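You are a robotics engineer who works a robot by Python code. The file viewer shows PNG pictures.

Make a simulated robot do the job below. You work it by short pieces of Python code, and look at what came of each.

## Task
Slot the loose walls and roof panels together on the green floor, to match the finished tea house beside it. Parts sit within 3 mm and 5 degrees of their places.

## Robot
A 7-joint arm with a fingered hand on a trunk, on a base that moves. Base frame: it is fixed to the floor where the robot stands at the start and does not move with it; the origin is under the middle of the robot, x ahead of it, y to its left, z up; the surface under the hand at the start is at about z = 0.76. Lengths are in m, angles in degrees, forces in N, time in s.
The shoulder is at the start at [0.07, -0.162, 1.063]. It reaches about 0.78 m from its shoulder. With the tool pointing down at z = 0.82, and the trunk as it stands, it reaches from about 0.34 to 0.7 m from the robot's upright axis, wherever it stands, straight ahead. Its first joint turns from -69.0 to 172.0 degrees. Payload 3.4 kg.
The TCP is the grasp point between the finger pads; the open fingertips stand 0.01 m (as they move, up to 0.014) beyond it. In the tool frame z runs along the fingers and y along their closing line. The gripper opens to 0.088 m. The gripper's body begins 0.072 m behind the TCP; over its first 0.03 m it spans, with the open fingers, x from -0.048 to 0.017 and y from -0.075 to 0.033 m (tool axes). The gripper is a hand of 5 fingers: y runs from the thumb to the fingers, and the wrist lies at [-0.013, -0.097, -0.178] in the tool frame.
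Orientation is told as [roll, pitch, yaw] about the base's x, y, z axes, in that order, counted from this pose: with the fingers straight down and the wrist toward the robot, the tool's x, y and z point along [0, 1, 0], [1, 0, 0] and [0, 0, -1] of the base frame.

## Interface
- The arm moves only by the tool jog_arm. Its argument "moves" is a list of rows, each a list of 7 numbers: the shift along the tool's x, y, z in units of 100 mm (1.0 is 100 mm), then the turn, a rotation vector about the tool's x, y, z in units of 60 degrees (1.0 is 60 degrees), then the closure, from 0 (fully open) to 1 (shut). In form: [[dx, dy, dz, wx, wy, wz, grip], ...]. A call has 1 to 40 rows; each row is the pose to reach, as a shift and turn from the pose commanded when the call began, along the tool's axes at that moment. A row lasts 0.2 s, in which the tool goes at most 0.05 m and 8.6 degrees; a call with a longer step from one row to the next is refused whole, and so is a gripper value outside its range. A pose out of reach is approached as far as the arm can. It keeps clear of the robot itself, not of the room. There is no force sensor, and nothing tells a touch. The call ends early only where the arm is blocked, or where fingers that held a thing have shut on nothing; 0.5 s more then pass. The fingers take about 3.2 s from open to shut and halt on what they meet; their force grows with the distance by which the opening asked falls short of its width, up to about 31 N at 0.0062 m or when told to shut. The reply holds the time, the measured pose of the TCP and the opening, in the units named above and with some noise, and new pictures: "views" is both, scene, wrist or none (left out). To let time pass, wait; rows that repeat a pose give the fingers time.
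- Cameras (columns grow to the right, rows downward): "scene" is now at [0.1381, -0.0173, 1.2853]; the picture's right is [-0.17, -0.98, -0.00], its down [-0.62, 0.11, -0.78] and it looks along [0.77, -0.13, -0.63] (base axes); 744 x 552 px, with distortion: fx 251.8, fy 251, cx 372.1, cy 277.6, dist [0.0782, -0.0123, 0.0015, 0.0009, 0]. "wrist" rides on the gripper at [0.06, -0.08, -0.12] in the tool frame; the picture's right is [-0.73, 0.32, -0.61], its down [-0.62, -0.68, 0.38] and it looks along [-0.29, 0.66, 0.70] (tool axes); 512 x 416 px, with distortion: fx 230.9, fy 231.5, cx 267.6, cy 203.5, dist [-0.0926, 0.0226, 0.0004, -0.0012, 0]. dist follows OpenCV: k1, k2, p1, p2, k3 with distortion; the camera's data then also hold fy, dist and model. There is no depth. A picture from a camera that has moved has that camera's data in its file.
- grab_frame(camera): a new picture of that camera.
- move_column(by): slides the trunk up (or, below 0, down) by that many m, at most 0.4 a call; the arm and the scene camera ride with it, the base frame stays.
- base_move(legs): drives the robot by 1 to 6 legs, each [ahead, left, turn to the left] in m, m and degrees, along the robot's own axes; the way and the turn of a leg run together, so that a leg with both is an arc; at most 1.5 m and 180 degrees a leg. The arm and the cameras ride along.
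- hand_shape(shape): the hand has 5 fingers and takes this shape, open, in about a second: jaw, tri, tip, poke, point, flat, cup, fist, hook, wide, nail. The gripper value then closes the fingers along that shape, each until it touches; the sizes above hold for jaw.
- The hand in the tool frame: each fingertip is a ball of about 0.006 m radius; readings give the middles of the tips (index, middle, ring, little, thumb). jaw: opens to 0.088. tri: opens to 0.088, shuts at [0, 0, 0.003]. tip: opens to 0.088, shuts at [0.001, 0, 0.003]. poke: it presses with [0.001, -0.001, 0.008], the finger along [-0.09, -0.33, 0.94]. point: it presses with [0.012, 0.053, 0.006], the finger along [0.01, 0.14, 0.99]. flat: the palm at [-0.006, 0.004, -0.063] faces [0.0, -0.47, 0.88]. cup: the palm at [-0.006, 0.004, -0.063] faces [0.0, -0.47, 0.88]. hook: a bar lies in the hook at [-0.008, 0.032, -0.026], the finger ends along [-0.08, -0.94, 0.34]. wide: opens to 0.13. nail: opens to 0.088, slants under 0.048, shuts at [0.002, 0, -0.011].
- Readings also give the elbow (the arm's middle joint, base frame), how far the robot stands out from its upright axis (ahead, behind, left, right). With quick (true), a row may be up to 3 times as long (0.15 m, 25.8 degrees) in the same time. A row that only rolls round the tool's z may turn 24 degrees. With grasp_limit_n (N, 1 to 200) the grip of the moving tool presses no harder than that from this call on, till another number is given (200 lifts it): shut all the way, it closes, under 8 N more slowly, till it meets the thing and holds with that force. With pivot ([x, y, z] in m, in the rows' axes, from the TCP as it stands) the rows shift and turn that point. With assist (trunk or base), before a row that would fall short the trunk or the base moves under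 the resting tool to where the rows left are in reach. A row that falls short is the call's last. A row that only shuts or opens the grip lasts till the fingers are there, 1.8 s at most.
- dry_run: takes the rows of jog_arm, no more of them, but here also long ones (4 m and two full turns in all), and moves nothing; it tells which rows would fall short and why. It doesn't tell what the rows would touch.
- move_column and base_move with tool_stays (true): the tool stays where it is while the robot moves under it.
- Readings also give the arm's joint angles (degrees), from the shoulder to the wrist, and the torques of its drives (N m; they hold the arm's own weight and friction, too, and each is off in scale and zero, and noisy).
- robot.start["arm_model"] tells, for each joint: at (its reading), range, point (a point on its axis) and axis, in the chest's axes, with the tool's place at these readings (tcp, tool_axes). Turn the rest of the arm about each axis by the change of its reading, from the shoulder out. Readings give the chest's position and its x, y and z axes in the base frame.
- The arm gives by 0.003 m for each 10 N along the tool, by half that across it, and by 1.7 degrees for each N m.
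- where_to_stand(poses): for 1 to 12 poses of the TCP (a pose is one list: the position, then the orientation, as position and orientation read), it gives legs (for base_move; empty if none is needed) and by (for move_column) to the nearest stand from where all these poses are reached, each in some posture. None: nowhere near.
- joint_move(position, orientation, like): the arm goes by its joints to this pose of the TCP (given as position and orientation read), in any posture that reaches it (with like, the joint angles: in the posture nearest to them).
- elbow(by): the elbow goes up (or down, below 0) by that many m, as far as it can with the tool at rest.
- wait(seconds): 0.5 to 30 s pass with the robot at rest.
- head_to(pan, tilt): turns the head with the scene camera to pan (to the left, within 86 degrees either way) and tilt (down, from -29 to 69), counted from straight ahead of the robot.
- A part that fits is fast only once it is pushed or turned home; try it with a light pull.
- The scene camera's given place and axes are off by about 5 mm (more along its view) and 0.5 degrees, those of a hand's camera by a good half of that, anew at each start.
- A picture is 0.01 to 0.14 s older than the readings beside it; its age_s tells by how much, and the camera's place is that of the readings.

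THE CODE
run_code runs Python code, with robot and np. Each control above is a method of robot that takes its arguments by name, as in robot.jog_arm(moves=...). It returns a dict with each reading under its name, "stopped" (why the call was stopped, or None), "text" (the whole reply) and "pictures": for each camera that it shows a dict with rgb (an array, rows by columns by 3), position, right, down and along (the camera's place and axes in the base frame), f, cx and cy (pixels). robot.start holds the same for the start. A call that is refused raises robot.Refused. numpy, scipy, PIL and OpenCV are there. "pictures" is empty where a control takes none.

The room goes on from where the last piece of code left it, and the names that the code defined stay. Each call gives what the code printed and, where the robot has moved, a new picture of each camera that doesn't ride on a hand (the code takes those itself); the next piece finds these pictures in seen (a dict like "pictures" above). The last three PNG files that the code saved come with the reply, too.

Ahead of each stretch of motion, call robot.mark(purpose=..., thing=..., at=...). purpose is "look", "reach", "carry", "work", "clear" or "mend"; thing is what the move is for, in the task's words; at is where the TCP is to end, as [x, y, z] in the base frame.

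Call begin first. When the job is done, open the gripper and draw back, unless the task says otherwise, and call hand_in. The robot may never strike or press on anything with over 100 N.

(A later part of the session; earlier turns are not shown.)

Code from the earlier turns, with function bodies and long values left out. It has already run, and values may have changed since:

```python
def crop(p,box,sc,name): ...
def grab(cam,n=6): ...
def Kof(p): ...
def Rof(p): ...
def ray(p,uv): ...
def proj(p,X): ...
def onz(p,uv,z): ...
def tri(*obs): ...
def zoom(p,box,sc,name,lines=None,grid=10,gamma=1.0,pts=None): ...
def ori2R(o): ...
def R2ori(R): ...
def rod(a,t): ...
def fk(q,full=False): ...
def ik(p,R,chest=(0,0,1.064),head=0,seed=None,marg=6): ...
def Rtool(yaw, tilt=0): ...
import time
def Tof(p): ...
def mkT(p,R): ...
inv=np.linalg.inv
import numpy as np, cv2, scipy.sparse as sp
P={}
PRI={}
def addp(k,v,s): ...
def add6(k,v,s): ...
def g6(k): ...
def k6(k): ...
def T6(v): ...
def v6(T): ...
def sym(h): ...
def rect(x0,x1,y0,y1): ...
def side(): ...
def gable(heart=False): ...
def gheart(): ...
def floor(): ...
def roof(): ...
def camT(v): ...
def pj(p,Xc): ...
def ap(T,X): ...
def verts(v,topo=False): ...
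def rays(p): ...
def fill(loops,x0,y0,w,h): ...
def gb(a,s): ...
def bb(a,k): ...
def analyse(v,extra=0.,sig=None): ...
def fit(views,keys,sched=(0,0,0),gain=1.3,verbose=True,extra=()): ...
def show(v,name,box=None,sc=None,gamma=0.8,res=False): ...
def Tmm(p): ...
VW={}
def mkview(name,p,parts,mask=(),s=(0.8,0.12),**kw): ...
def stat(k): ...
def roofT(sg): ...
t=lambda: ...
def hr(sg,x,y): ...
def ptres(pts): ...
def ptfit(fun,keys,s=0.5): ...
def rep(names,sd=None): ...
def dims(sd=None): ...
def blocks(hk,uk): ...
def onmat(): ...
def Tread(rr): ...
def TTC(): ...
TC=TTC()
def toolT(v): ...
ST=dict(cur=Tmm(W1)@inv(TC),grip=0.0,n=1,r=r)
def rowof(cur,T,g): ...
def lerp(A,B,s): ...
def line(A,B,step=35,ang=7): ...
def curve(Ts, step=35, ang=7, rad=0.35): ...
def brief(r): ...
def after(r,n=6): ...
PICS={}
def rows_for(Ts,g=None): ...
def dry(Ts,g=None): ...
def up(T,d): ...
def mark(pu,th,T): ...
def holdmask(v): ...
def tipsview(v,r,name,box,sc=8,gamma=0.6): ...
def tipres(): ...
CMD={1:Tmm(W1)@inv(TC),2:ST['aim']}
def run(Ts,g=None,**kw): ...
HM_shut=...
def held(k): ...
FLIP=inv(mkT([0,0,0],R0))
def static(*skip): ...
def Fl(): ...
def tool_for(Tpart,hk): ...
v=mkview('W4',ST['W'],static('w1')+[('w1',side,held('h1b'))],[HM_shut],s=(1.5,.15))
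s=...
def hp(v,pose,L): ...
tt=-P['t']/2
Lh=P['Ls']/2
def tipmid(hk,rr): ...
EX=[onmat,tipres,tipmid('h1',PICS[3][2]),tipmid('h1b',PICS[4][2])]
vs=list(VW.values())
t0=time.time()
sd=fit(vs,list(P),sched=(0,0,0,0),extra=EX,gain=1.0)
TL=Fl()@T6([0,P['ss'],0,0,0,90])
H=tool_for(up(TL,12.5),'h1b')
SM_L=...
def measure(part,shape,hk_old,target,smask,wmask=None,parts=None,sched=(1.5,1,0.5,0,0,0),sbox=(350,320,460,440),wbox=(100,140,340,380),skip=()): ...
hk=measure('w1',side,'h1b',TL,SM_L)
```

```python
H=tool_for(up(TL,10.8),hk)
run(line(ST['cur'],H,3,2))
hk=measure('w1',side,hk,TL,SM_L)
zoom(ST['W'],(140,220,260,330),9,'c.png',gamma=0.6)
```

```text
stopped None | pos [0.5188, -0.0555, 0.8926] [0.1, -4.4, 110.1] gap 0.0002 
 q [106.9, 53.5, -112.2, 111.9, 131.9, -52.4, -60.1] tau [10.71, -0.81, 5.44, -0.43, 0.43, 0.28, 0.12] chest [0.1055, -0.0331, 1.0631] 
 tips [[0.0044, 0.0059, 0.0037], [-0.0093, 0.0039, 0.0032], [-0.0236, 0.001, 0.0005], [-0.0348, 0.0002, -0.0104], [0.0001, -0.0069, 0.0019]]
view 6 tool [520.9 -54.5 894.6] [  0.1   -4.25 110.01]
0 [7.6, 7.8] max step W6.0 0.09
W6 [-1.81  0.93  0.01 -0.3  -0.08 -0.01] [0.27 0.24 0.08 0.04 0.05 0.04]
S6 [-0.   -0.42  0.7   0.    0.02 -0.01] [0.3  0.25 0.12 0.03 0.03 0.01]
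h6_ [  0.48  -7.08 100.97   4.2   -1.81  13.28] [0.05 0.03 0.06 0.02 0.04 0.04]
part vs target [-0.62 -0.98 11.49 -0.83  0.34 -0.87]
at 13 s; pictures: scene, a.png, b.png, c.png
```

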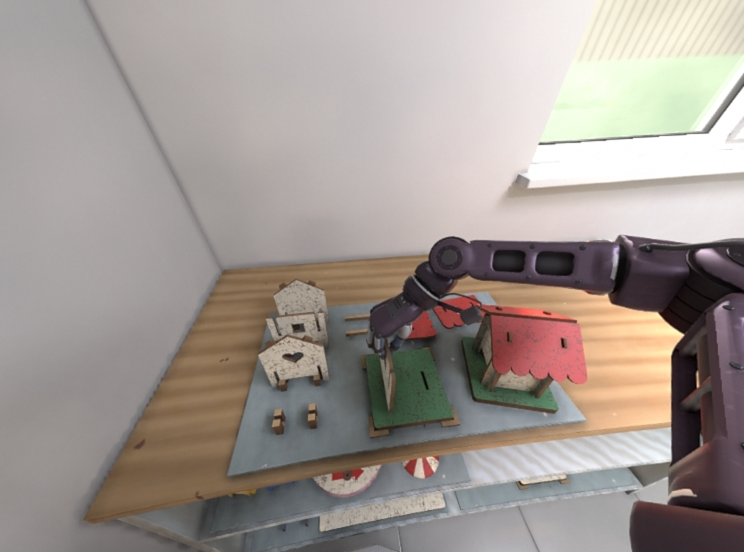

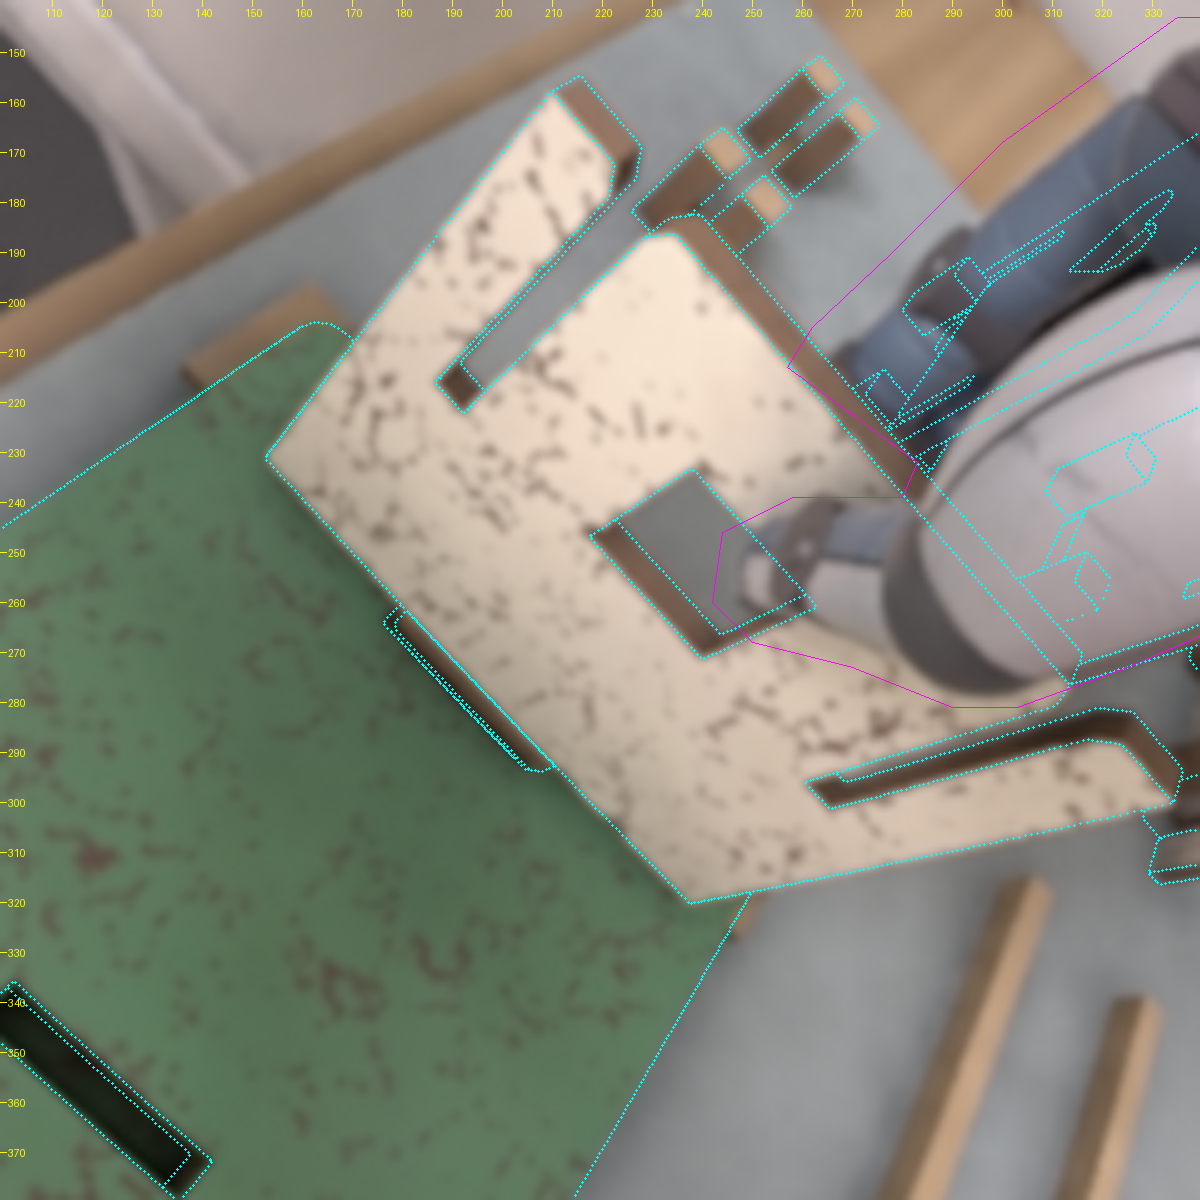

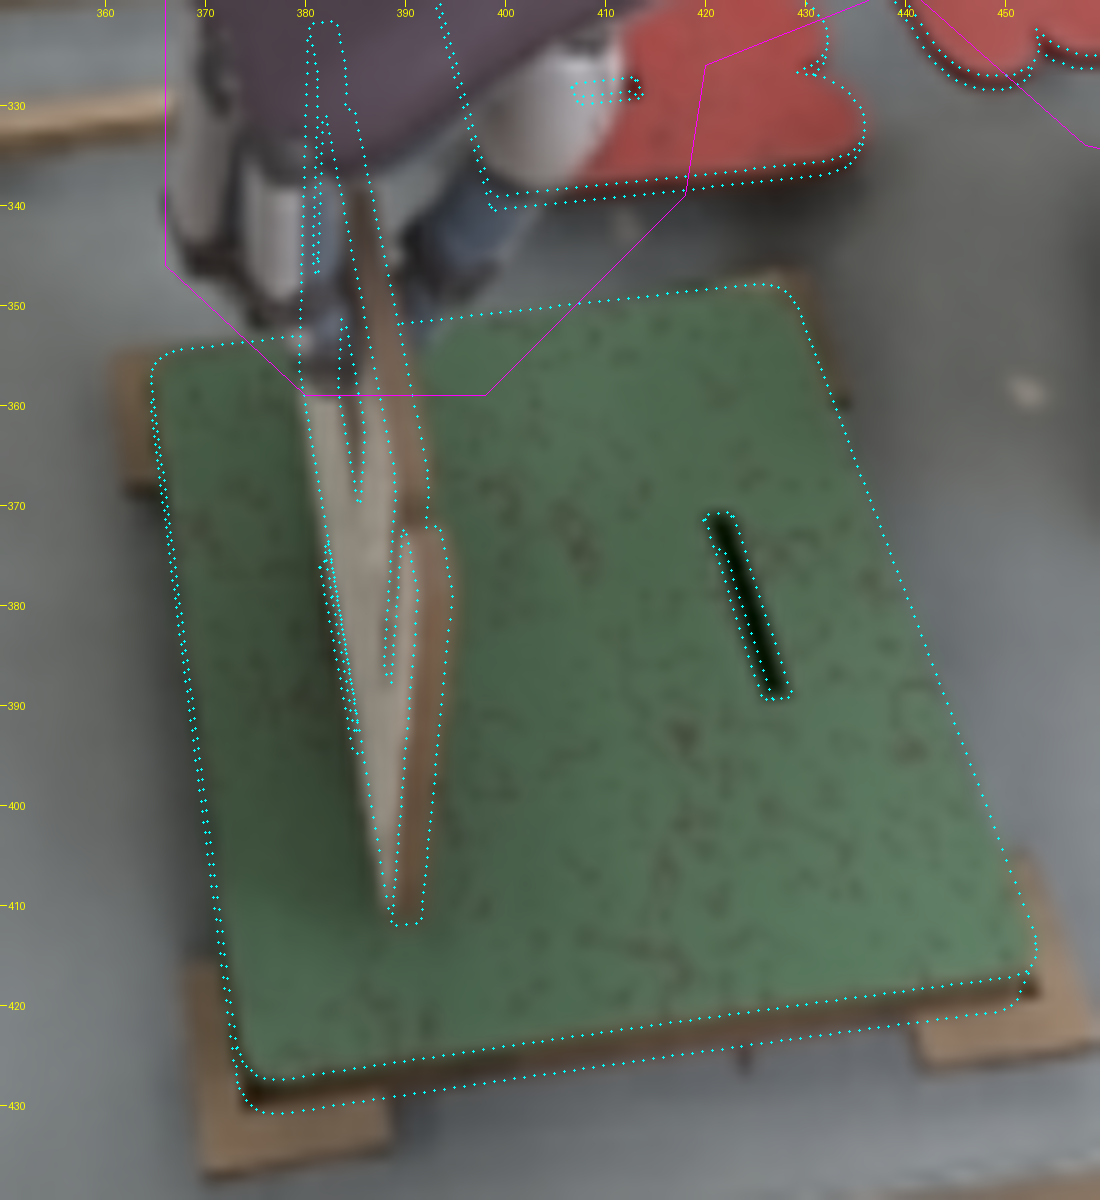

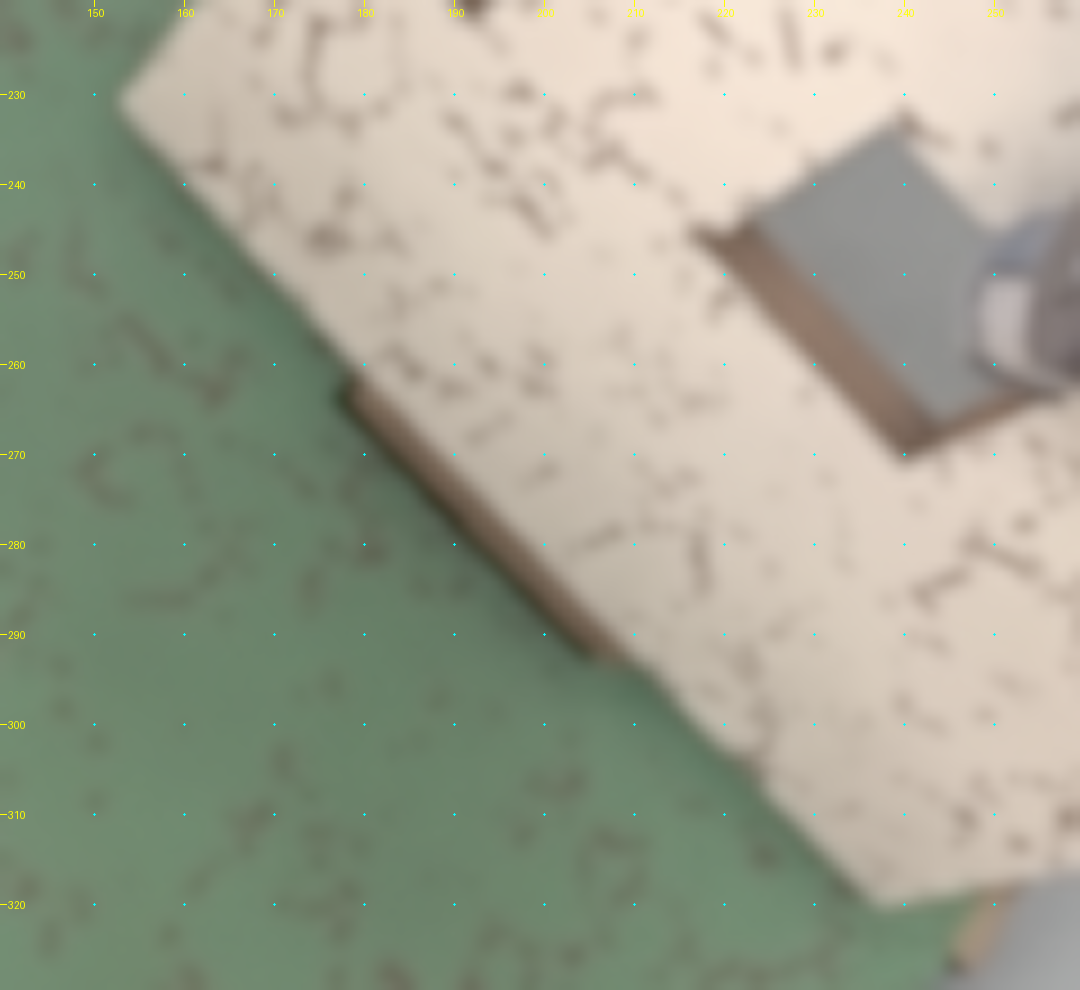

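```python
run([tool_for(up(TL,z),hk) for z in(11,9.5,7.5,5.5)])
hk=measure('w1',side,hk,TL,SM_L)
```

```text
stopped None | pos [0.5203, -0.0558, 0.8891] [0.5, -4.7, 110.4] gap 0.0002 
 q [105.9, 53.2, -111.8, 111.2, 132.3, -52.7, -61.0] tau [7.89, -1.25, 3.13, 0.04, -0.16, -0.05, 0.14] chest [0.1046, -0.0344, 1.0639] 
 tips [[0.0026, 0.0057, 0.0033], [-0.0093, 0.0039, 0.0032], [-0.0227, 0.0013, 0.0002], [-0.0348, 0.0002, -0.0104], [-0.0005, -0.0065, 0.0024]]
view 7 tool [520.2 -54.9 889.9] [  0.53  -4.52 110.39]
0 [7.4, 7.8] max step W7.1 0.12
W7 [-0.55  1.79 -0.07 -0.05 -0.01  0.05] [0.26 0.22 0.07 0.04 0.05 0.04]
S7 [ 0.18 -0.53  0.88 -0.01  0.01  0.  ] [0.3  0.25 0.12 0.03 0.03 0.01]
h7_ [  0.2   -6.   100.59   3.44  -1.51  11.94] [0.05 0.03 0.06 0.02 0.04 0.04]
part vs target [ 1.48 -0.31  8.11 -0.03 -0.84  0.99]
at 14 s; pictures: scene, a.png, b.png
```

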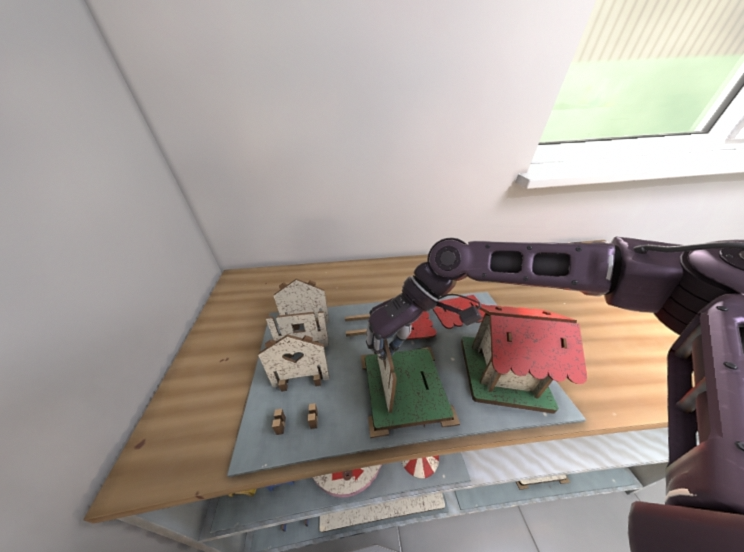

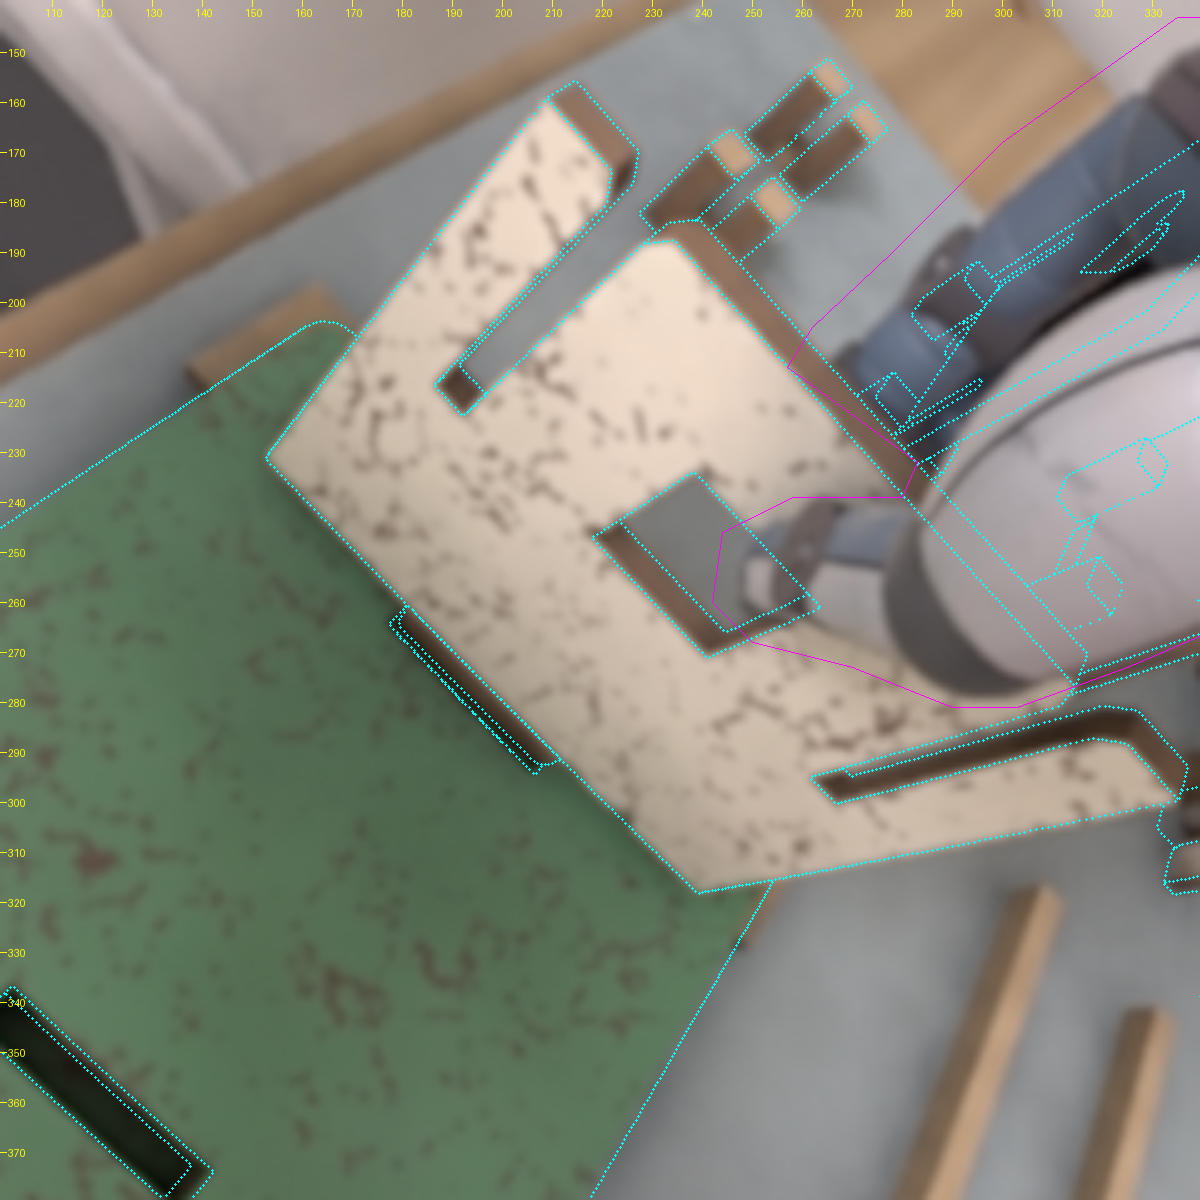

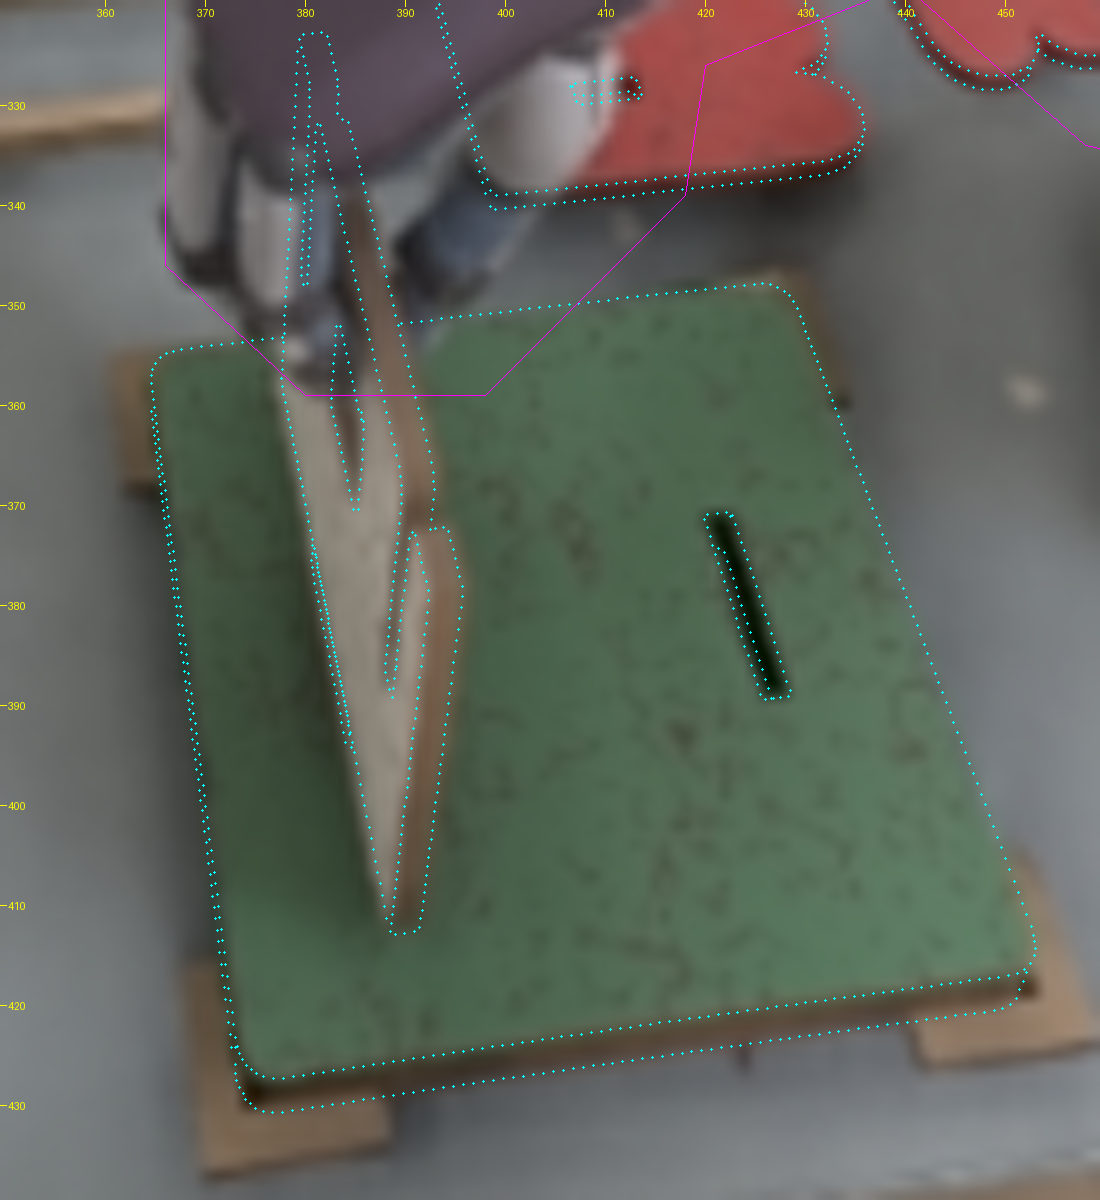

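```python
def rel(T,x=0,y=0,z=0,a=0,b=0,c=0): return T@T6([x,y,z,a,b,c])
run([tool_for(rel(TL,x,0,z),hk) for x,z in((1,9.7),(0,9.7),(-0.8,9.3),(-0.6,8.5),(0,7))])
hk=measure('w1',side,hk,TL,SM_L)
```

```text
stopped None | pos [0.5204, -0.0562, 0.8888] [0.6, -4.1, 109.7] gap 0.0002 
 q [106.3, 53.2, -112.1, 111.6, 131.5, -52.3, -59.6] tau [7.09, -1.14, 2.79, -0.28, -0.34, -0.13, 0.0] chest [0.1044, -0.0344, 1.0639] 
 tips [[0.0043, 0.0058, 0.0032], [-0.0077, 0.0039, 0.004], [-0.0227, 0.0013, 0.0002], [-0.036, -0.0004, -0.0113], [-0.0009, -0.0078, 0.0019]]
view 8 tool [520.  -55.  890.2] [  0.58  -3.97 109.58]
0 [7.4, 7.9] max step h8_.1 0.06
W8 [-0.98  2.17 -0.17 -0.07  0.01 -0.06] [0.25 0.21 0.07 0.04 0.05 0.04]
S8 [ 0.05 -0.52  0.99 -0.01  0.02  0.  ] [0.3  0.25 0.12 0.03 0.03 0.01]
h8_ [  0.24  -4.13 100.37   2.23  -1.31   9.88] [0.05 0.03 0.06 0.02 0.04 0.04]
part vs target [ 1.76 -0.11  8.32 -0.13 -1.53  2.32]
at 16 s; pictures: scene, a.png, b.png
```

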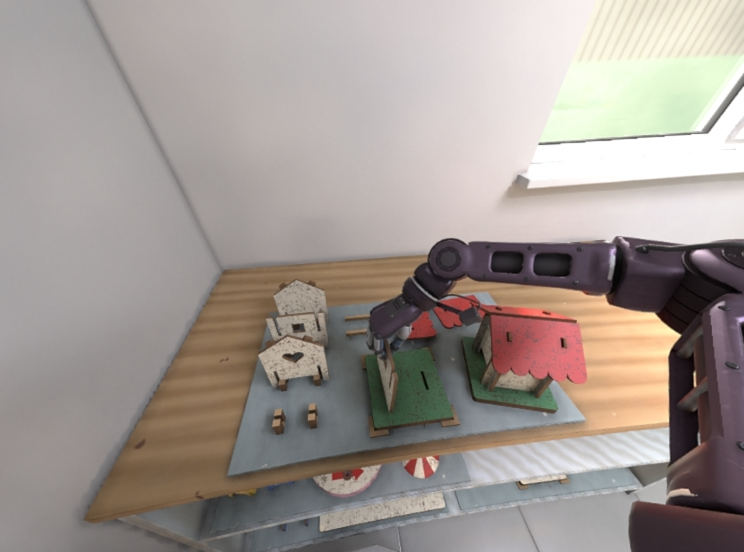

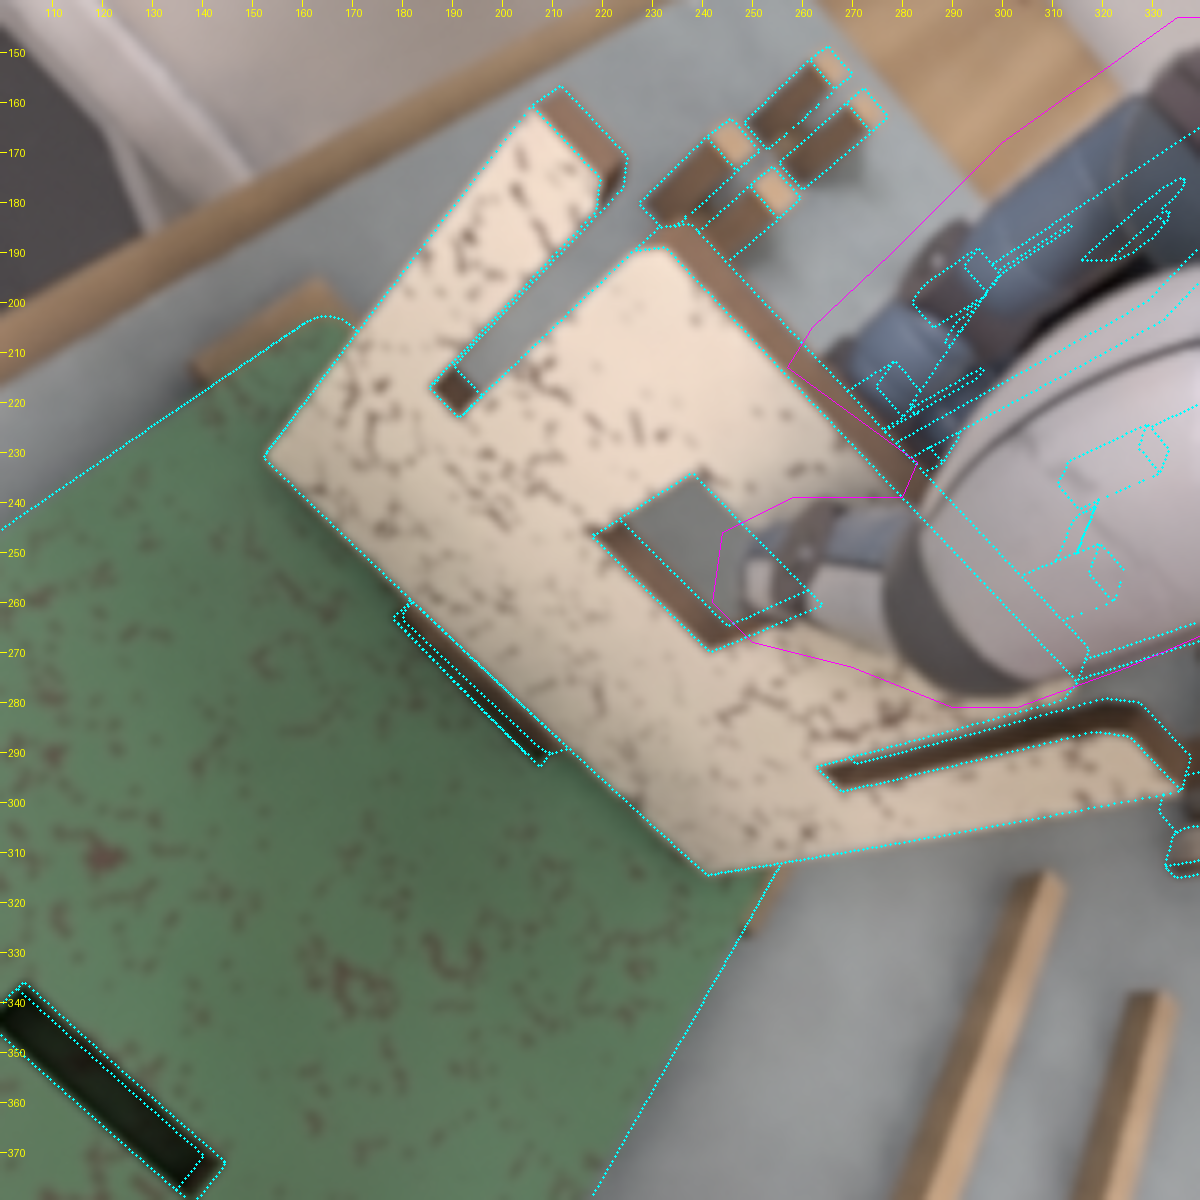

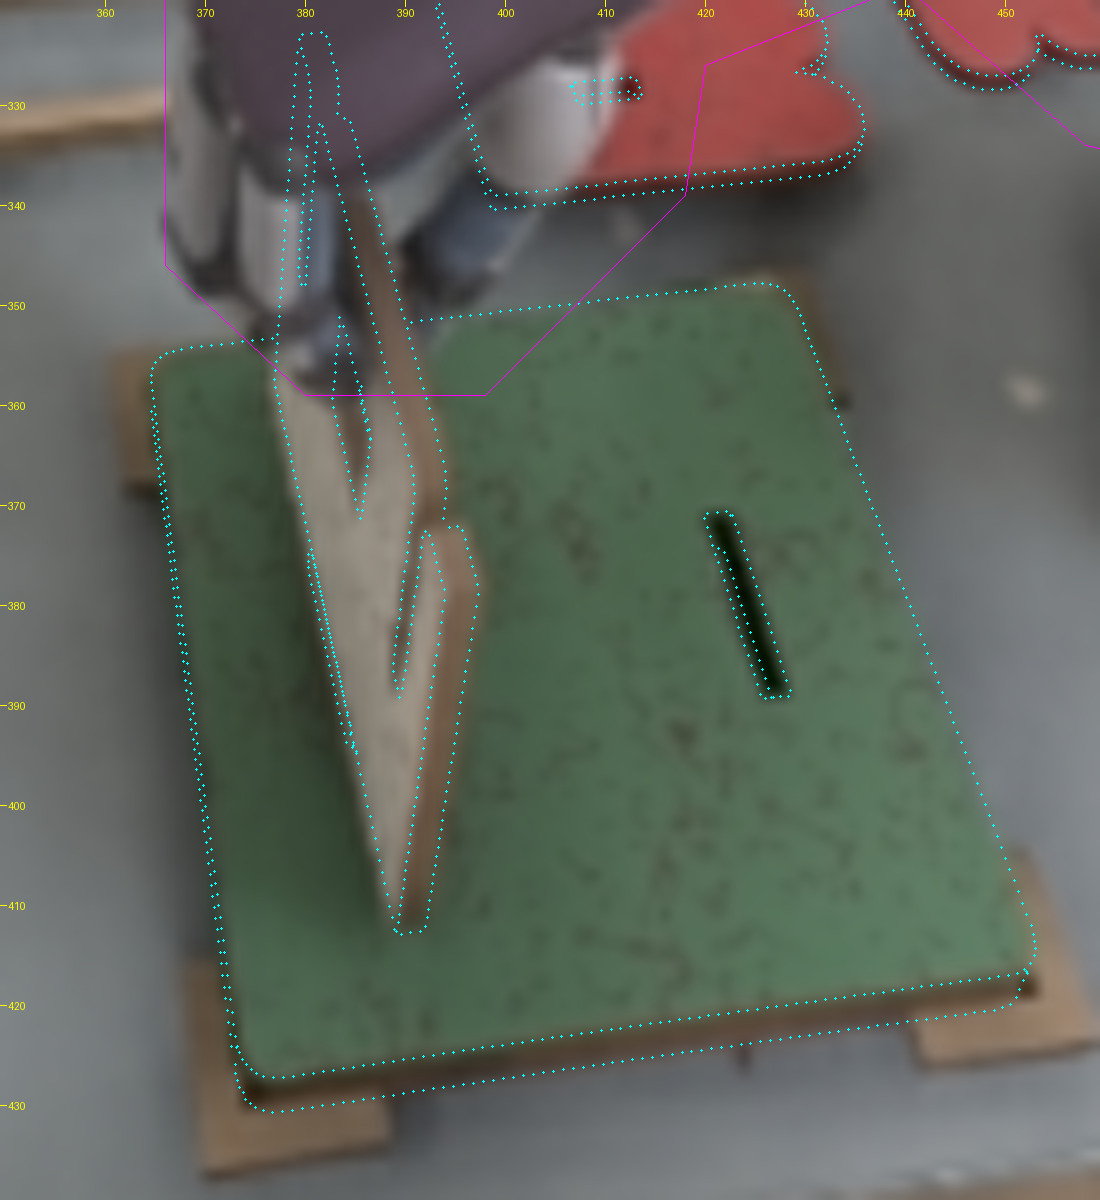

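```python
robot.mark(purpose='carry',thing='first side wall',at=[0.52,-0.056,0.882])
print([ (n,np.round(CMD[n][:3,3]-toolT(VW['W%d'%n])[:3,3],2)) for n in range(4,9)])
run([up(ST['cur'],4.5),tool_for(rel(TL,0,0,13.3),hk)])
hk=measure('w1',side,hk,TL,SM_L)
```

```text
[(4, array([-0.31, -0.57,  0.32])), (5, array([-0.51, -1.71,  0.46])), (6, array([ 0.38, -1.36, -0.31])), (7, array([ 0.55, -1.61, -2.46])), (8, array([ 0.3 , -1.11, -3.44]))]
stopped None | pos [0.519, -0.0553, 0.8913] [1.1, -2.6, 107.6] gap 0.0002 
 q [107.6, 52.8, -113.0, 112.5, 129.8, -51.6, -55.5] tau [10.67, -1.55, 5.05, -0.34, 0.3, 0.28, 0.13] chest [0.105, -0.0342, 1.0636] 
 tips [[0.0043, 0.0058, 0.0032], [-0.0077, 0.0039, 0.004], [-0.0227, 0.0013, 0.0002], [-0.0355, 0.0012, -0.0101], [0.0012, -0.0077, 0.0023]]
view 9 tool [518.9 -54.3 891.1] [  1.17  -2.5  107.59]
0 [6.9, 7.9] max step h9_.1 0.03
W9 [ 0.24  4.22  0.33  0.45 -0.11 -0.06] [0.3  0.23 0.08 0.04 0.06 0.04]
S9 [ 0.27 -0.53  1.04 -0.    0.02  0.01] [0.3  0.25 0.12 0.03 0.03 0.01]
h9_ [ -0.58  -3.31 100.89   1.68  -1.73   9.71] [0.05 0.03 0.06 0.02 0.04 0.04]
part vs target [ 1.79  0.13  8.61  0.05 -0.8   0.87]
at 16 s; pictures: scene, a.png, b.png
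```

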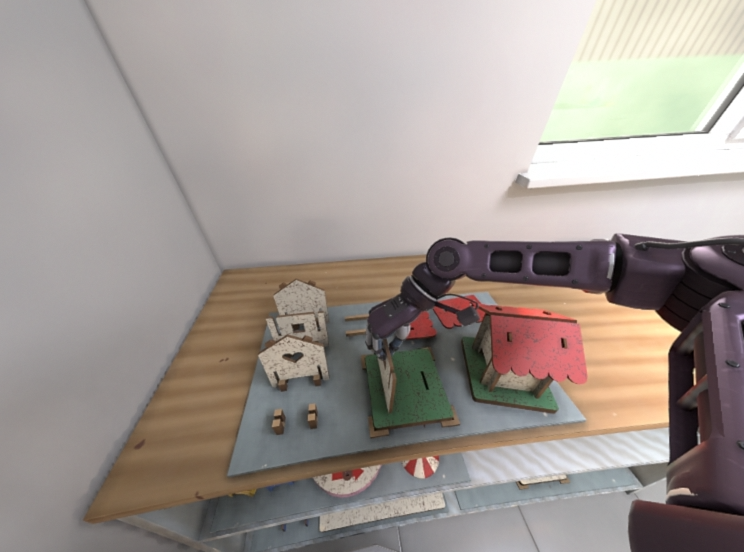

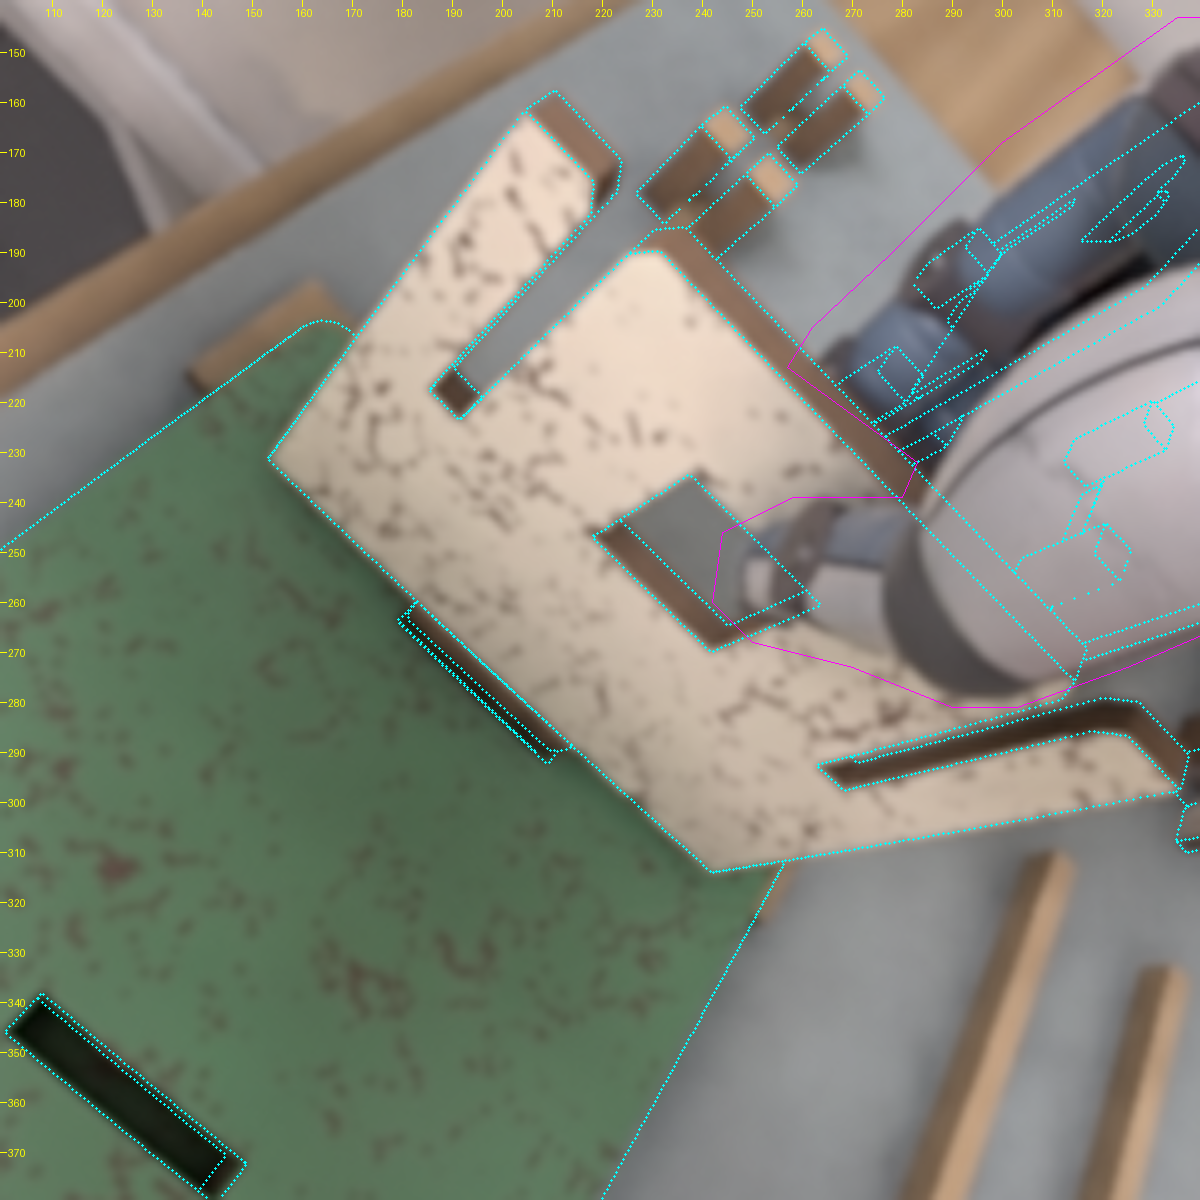

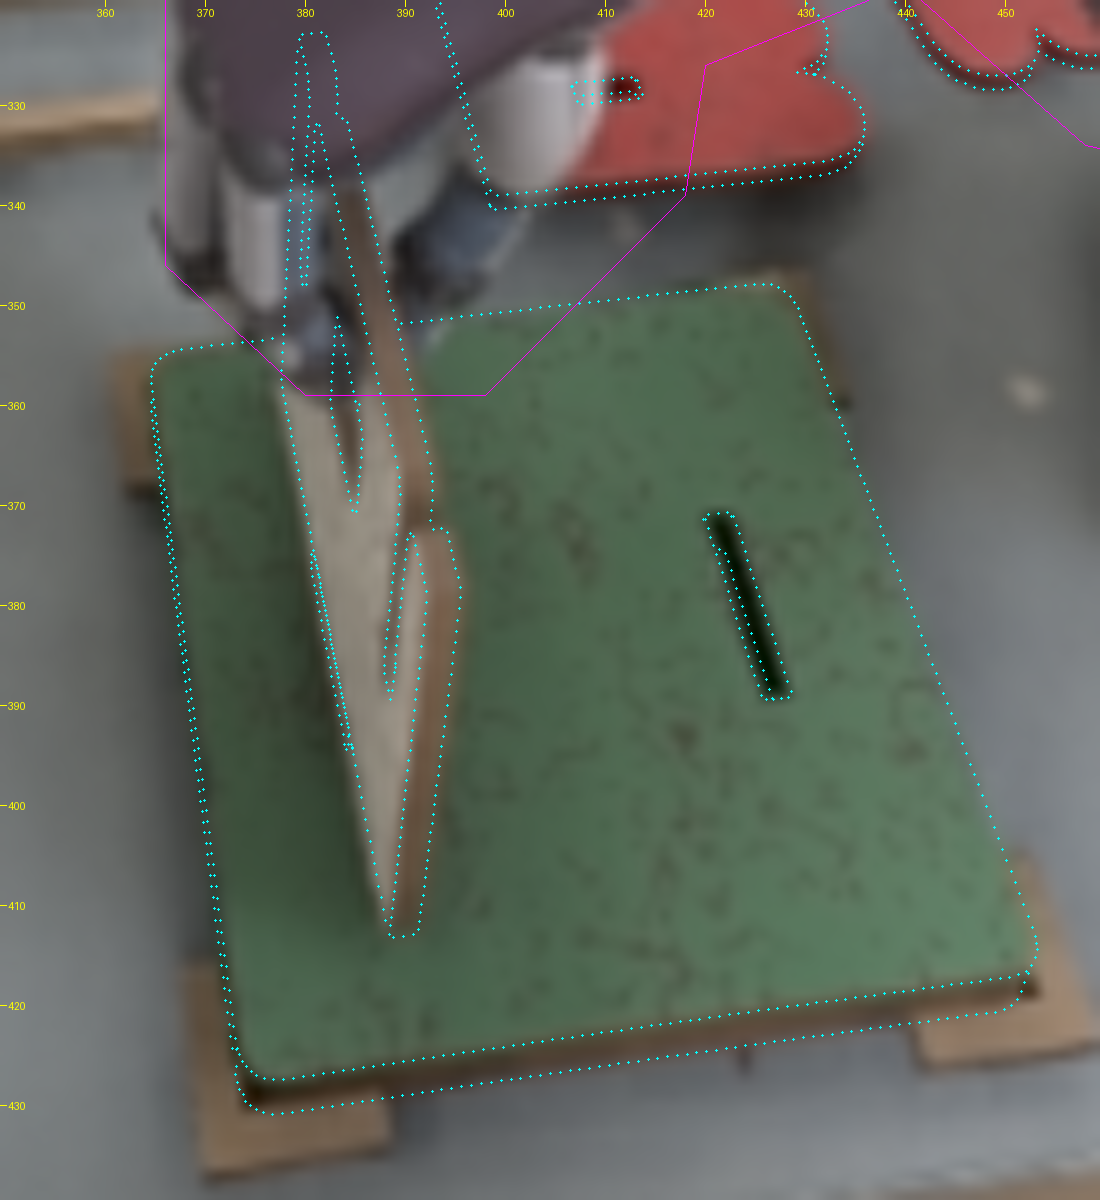

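```python
run([tool_for(rel(TL,x,0,z),hk) for x,z in((1,9.8),(0,9.8),(-0.2,9.3),(-0.2,8.3),(-0.2,7))])
hk=measure('w1',side,hk,TL,SM_L)
```

```text
stopped None | pos [0.5206, -0.0572, 0.8902] [1.5, -1.8, 106.6] gap 0.0002 
 q [108.0, 52.6, -113.5, 112.8, 128.7, -51.4, -53.8] tau [10.72, -1.36, 5.52, -0.94, 0.3, 0.31, 0.05] chest [0.1051, -0.0344, 1.0637] 
 tips [[0.0049, 0.0054, 0.0037], [-0.0087, 0.0039, 0.0034], [-0.0227, 0.0013, 0.0002], [-0.0347, 0.0003, -0.0105], [-0.0009, -0.008, 0.003]]
view 10 tool [520.6 -54.4 889.3] [  1.49  -1.74 106.59]
0 [7.7, 7.9] max step W10.1 0.41
W10 [-1.13  2.82 -0.5  -0.02 -0.1   0.01] [0.34 0.25 0.08 0.04 0.06 0.05]
S10 [ 0.3  -0.5   0.69  0.   -0.    0.01] [0.3  0.25 0.12 0.03 0.03 0.01]
h10_ [ -1.42  -2.34 101.09   1.17  -1.85  10.96] [0.05 0.03 0.06 0.02 0.04 0.04]
part vs target [-0.56 -0.93  6.56 -0.01 -0.18 -1.71]
at 18 s; pictures: scene, a.png, b.png
```

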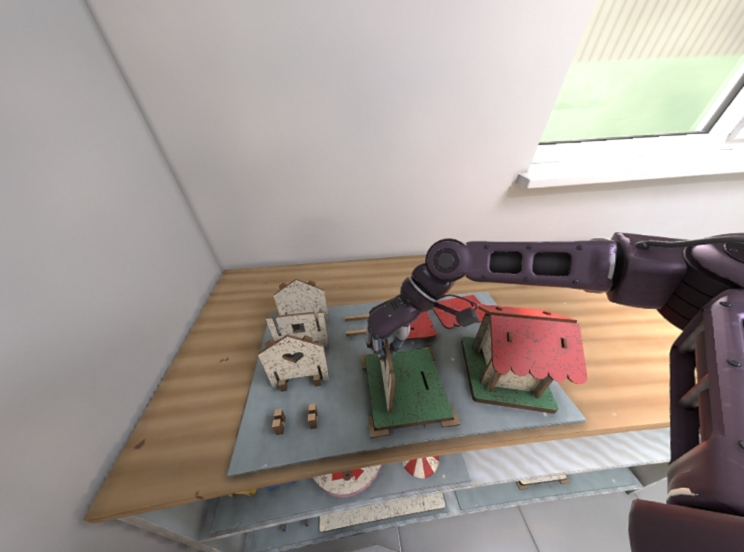

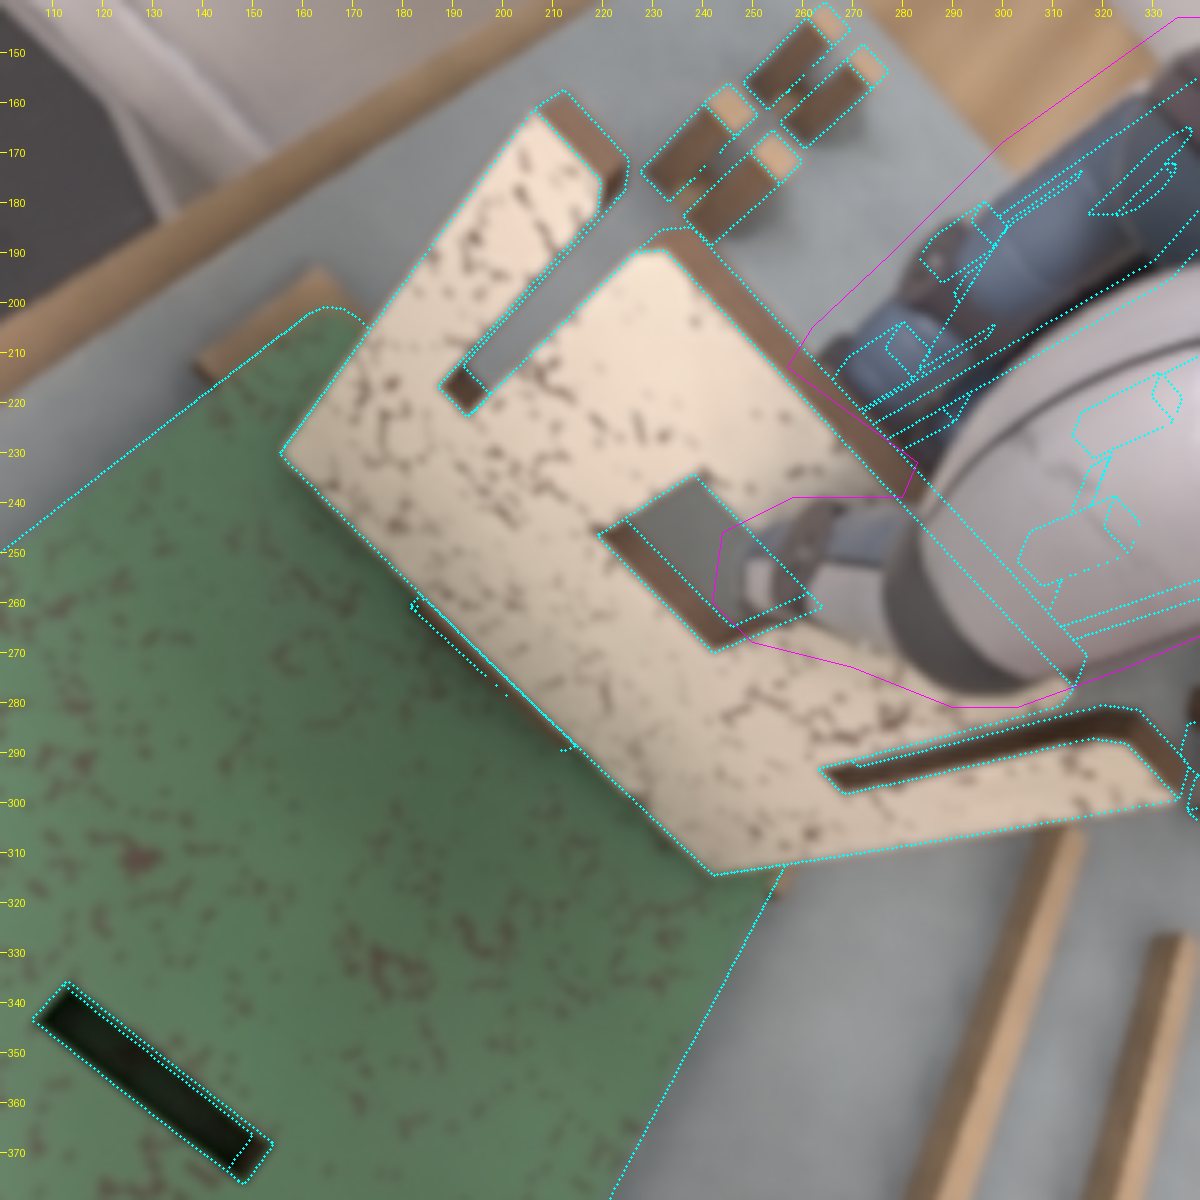

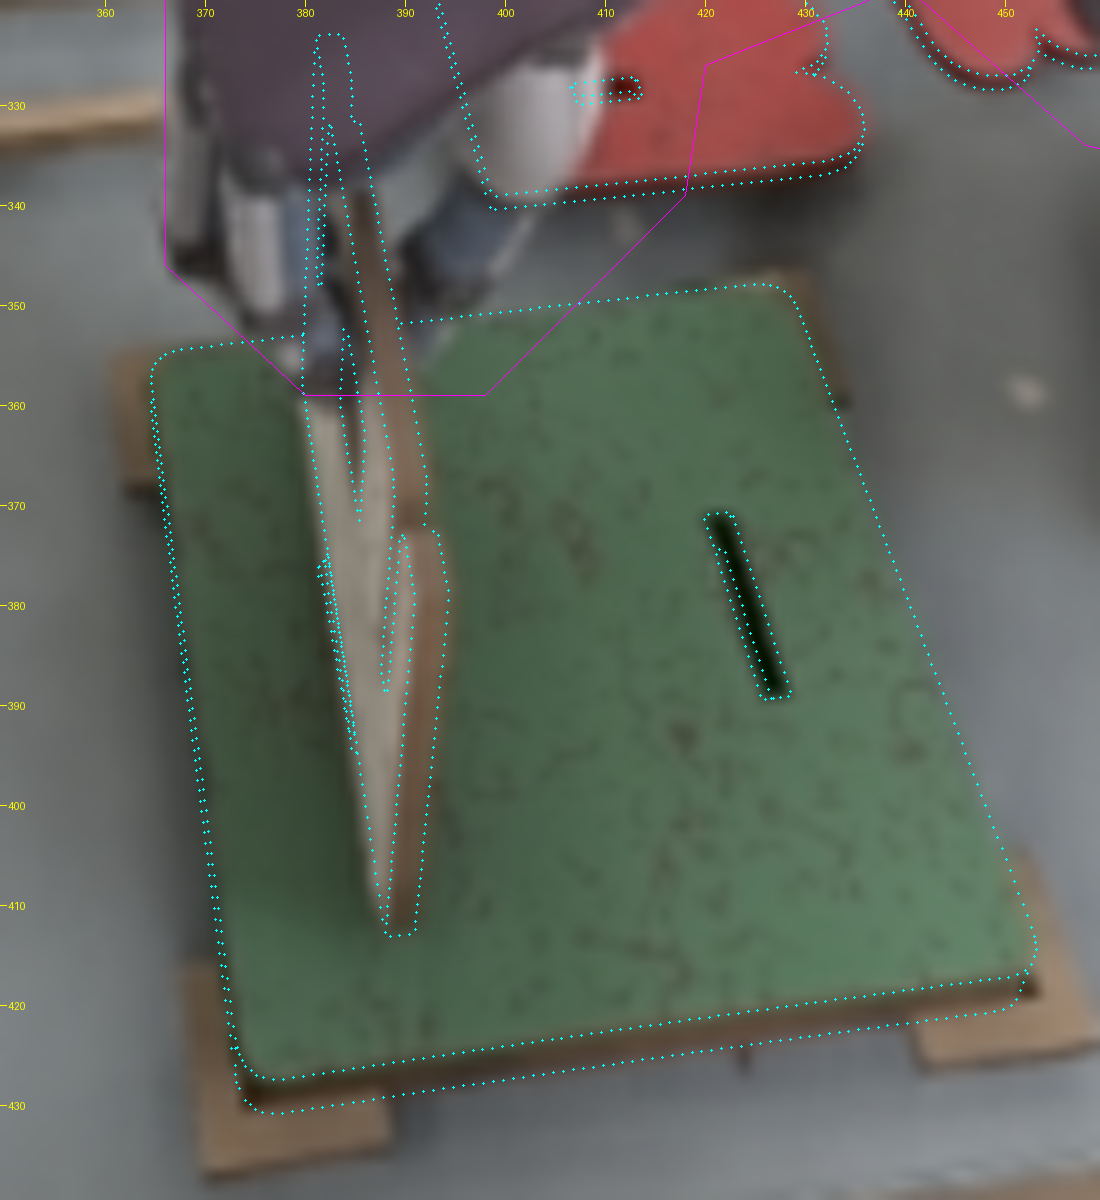

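```python
mark('work','first side wall',tool_for(TL,hk))
run([tool_for(rel(TL,-0.1,-0.2,z,0,0,-0.3),hk) for z in(5.5,3.5,1.5,-0.5,-2)])
hk=measure('w1',side,hk,TL,SM_L)
```

```text
stopped None | pos [0.5193, -0.055, 0.882] [1.6, -1.8, 107.7] gap 0.0002 
 q [107.8, 51.9, -115.0, 112.5, 129.3, -50.3, -55.7] tau [9.72, -1.83, 5.13, -0.53, 0.34, 0.01, 0.07] chest [0.105, -0.0344, 1.0639] 
 tips [[0.0049, 0.0054, 0.0037], [-0.0096, 0.0037, 0.0027], [-0.0227, 0.0013, 0.0002], [-0.0347, 0.0003, -0.0105], [-0.0004, -0.008, 0.0032]]
view 11 tool [518.5 -53.8 883. ] [  1.48  -1.75 107.55]
0 [7.6, 7.8] max step h11_.1 0.04
W11 [-0.66  3.47  0.93 -0.1  -0.18  0.08] [0.32 0.21 0.07 0.04 0.06 0.04]
S11 [ 0.05 -0.48  1.01 -0.01  0.02 -0.  ] [0.3  0.25 0.12 0.03 0.03 0.01]
h11_ [ -1.4   -2.91 100.57   1.34  -1.86  10.65] [0.06 0.04 0.07 0.03 0.04 0.04]
part vs target [ 0.1   0.1  -0.39  0.03  0.08 -0.5 ]
at 19 s; pictures: scene, a.png, b.png
```

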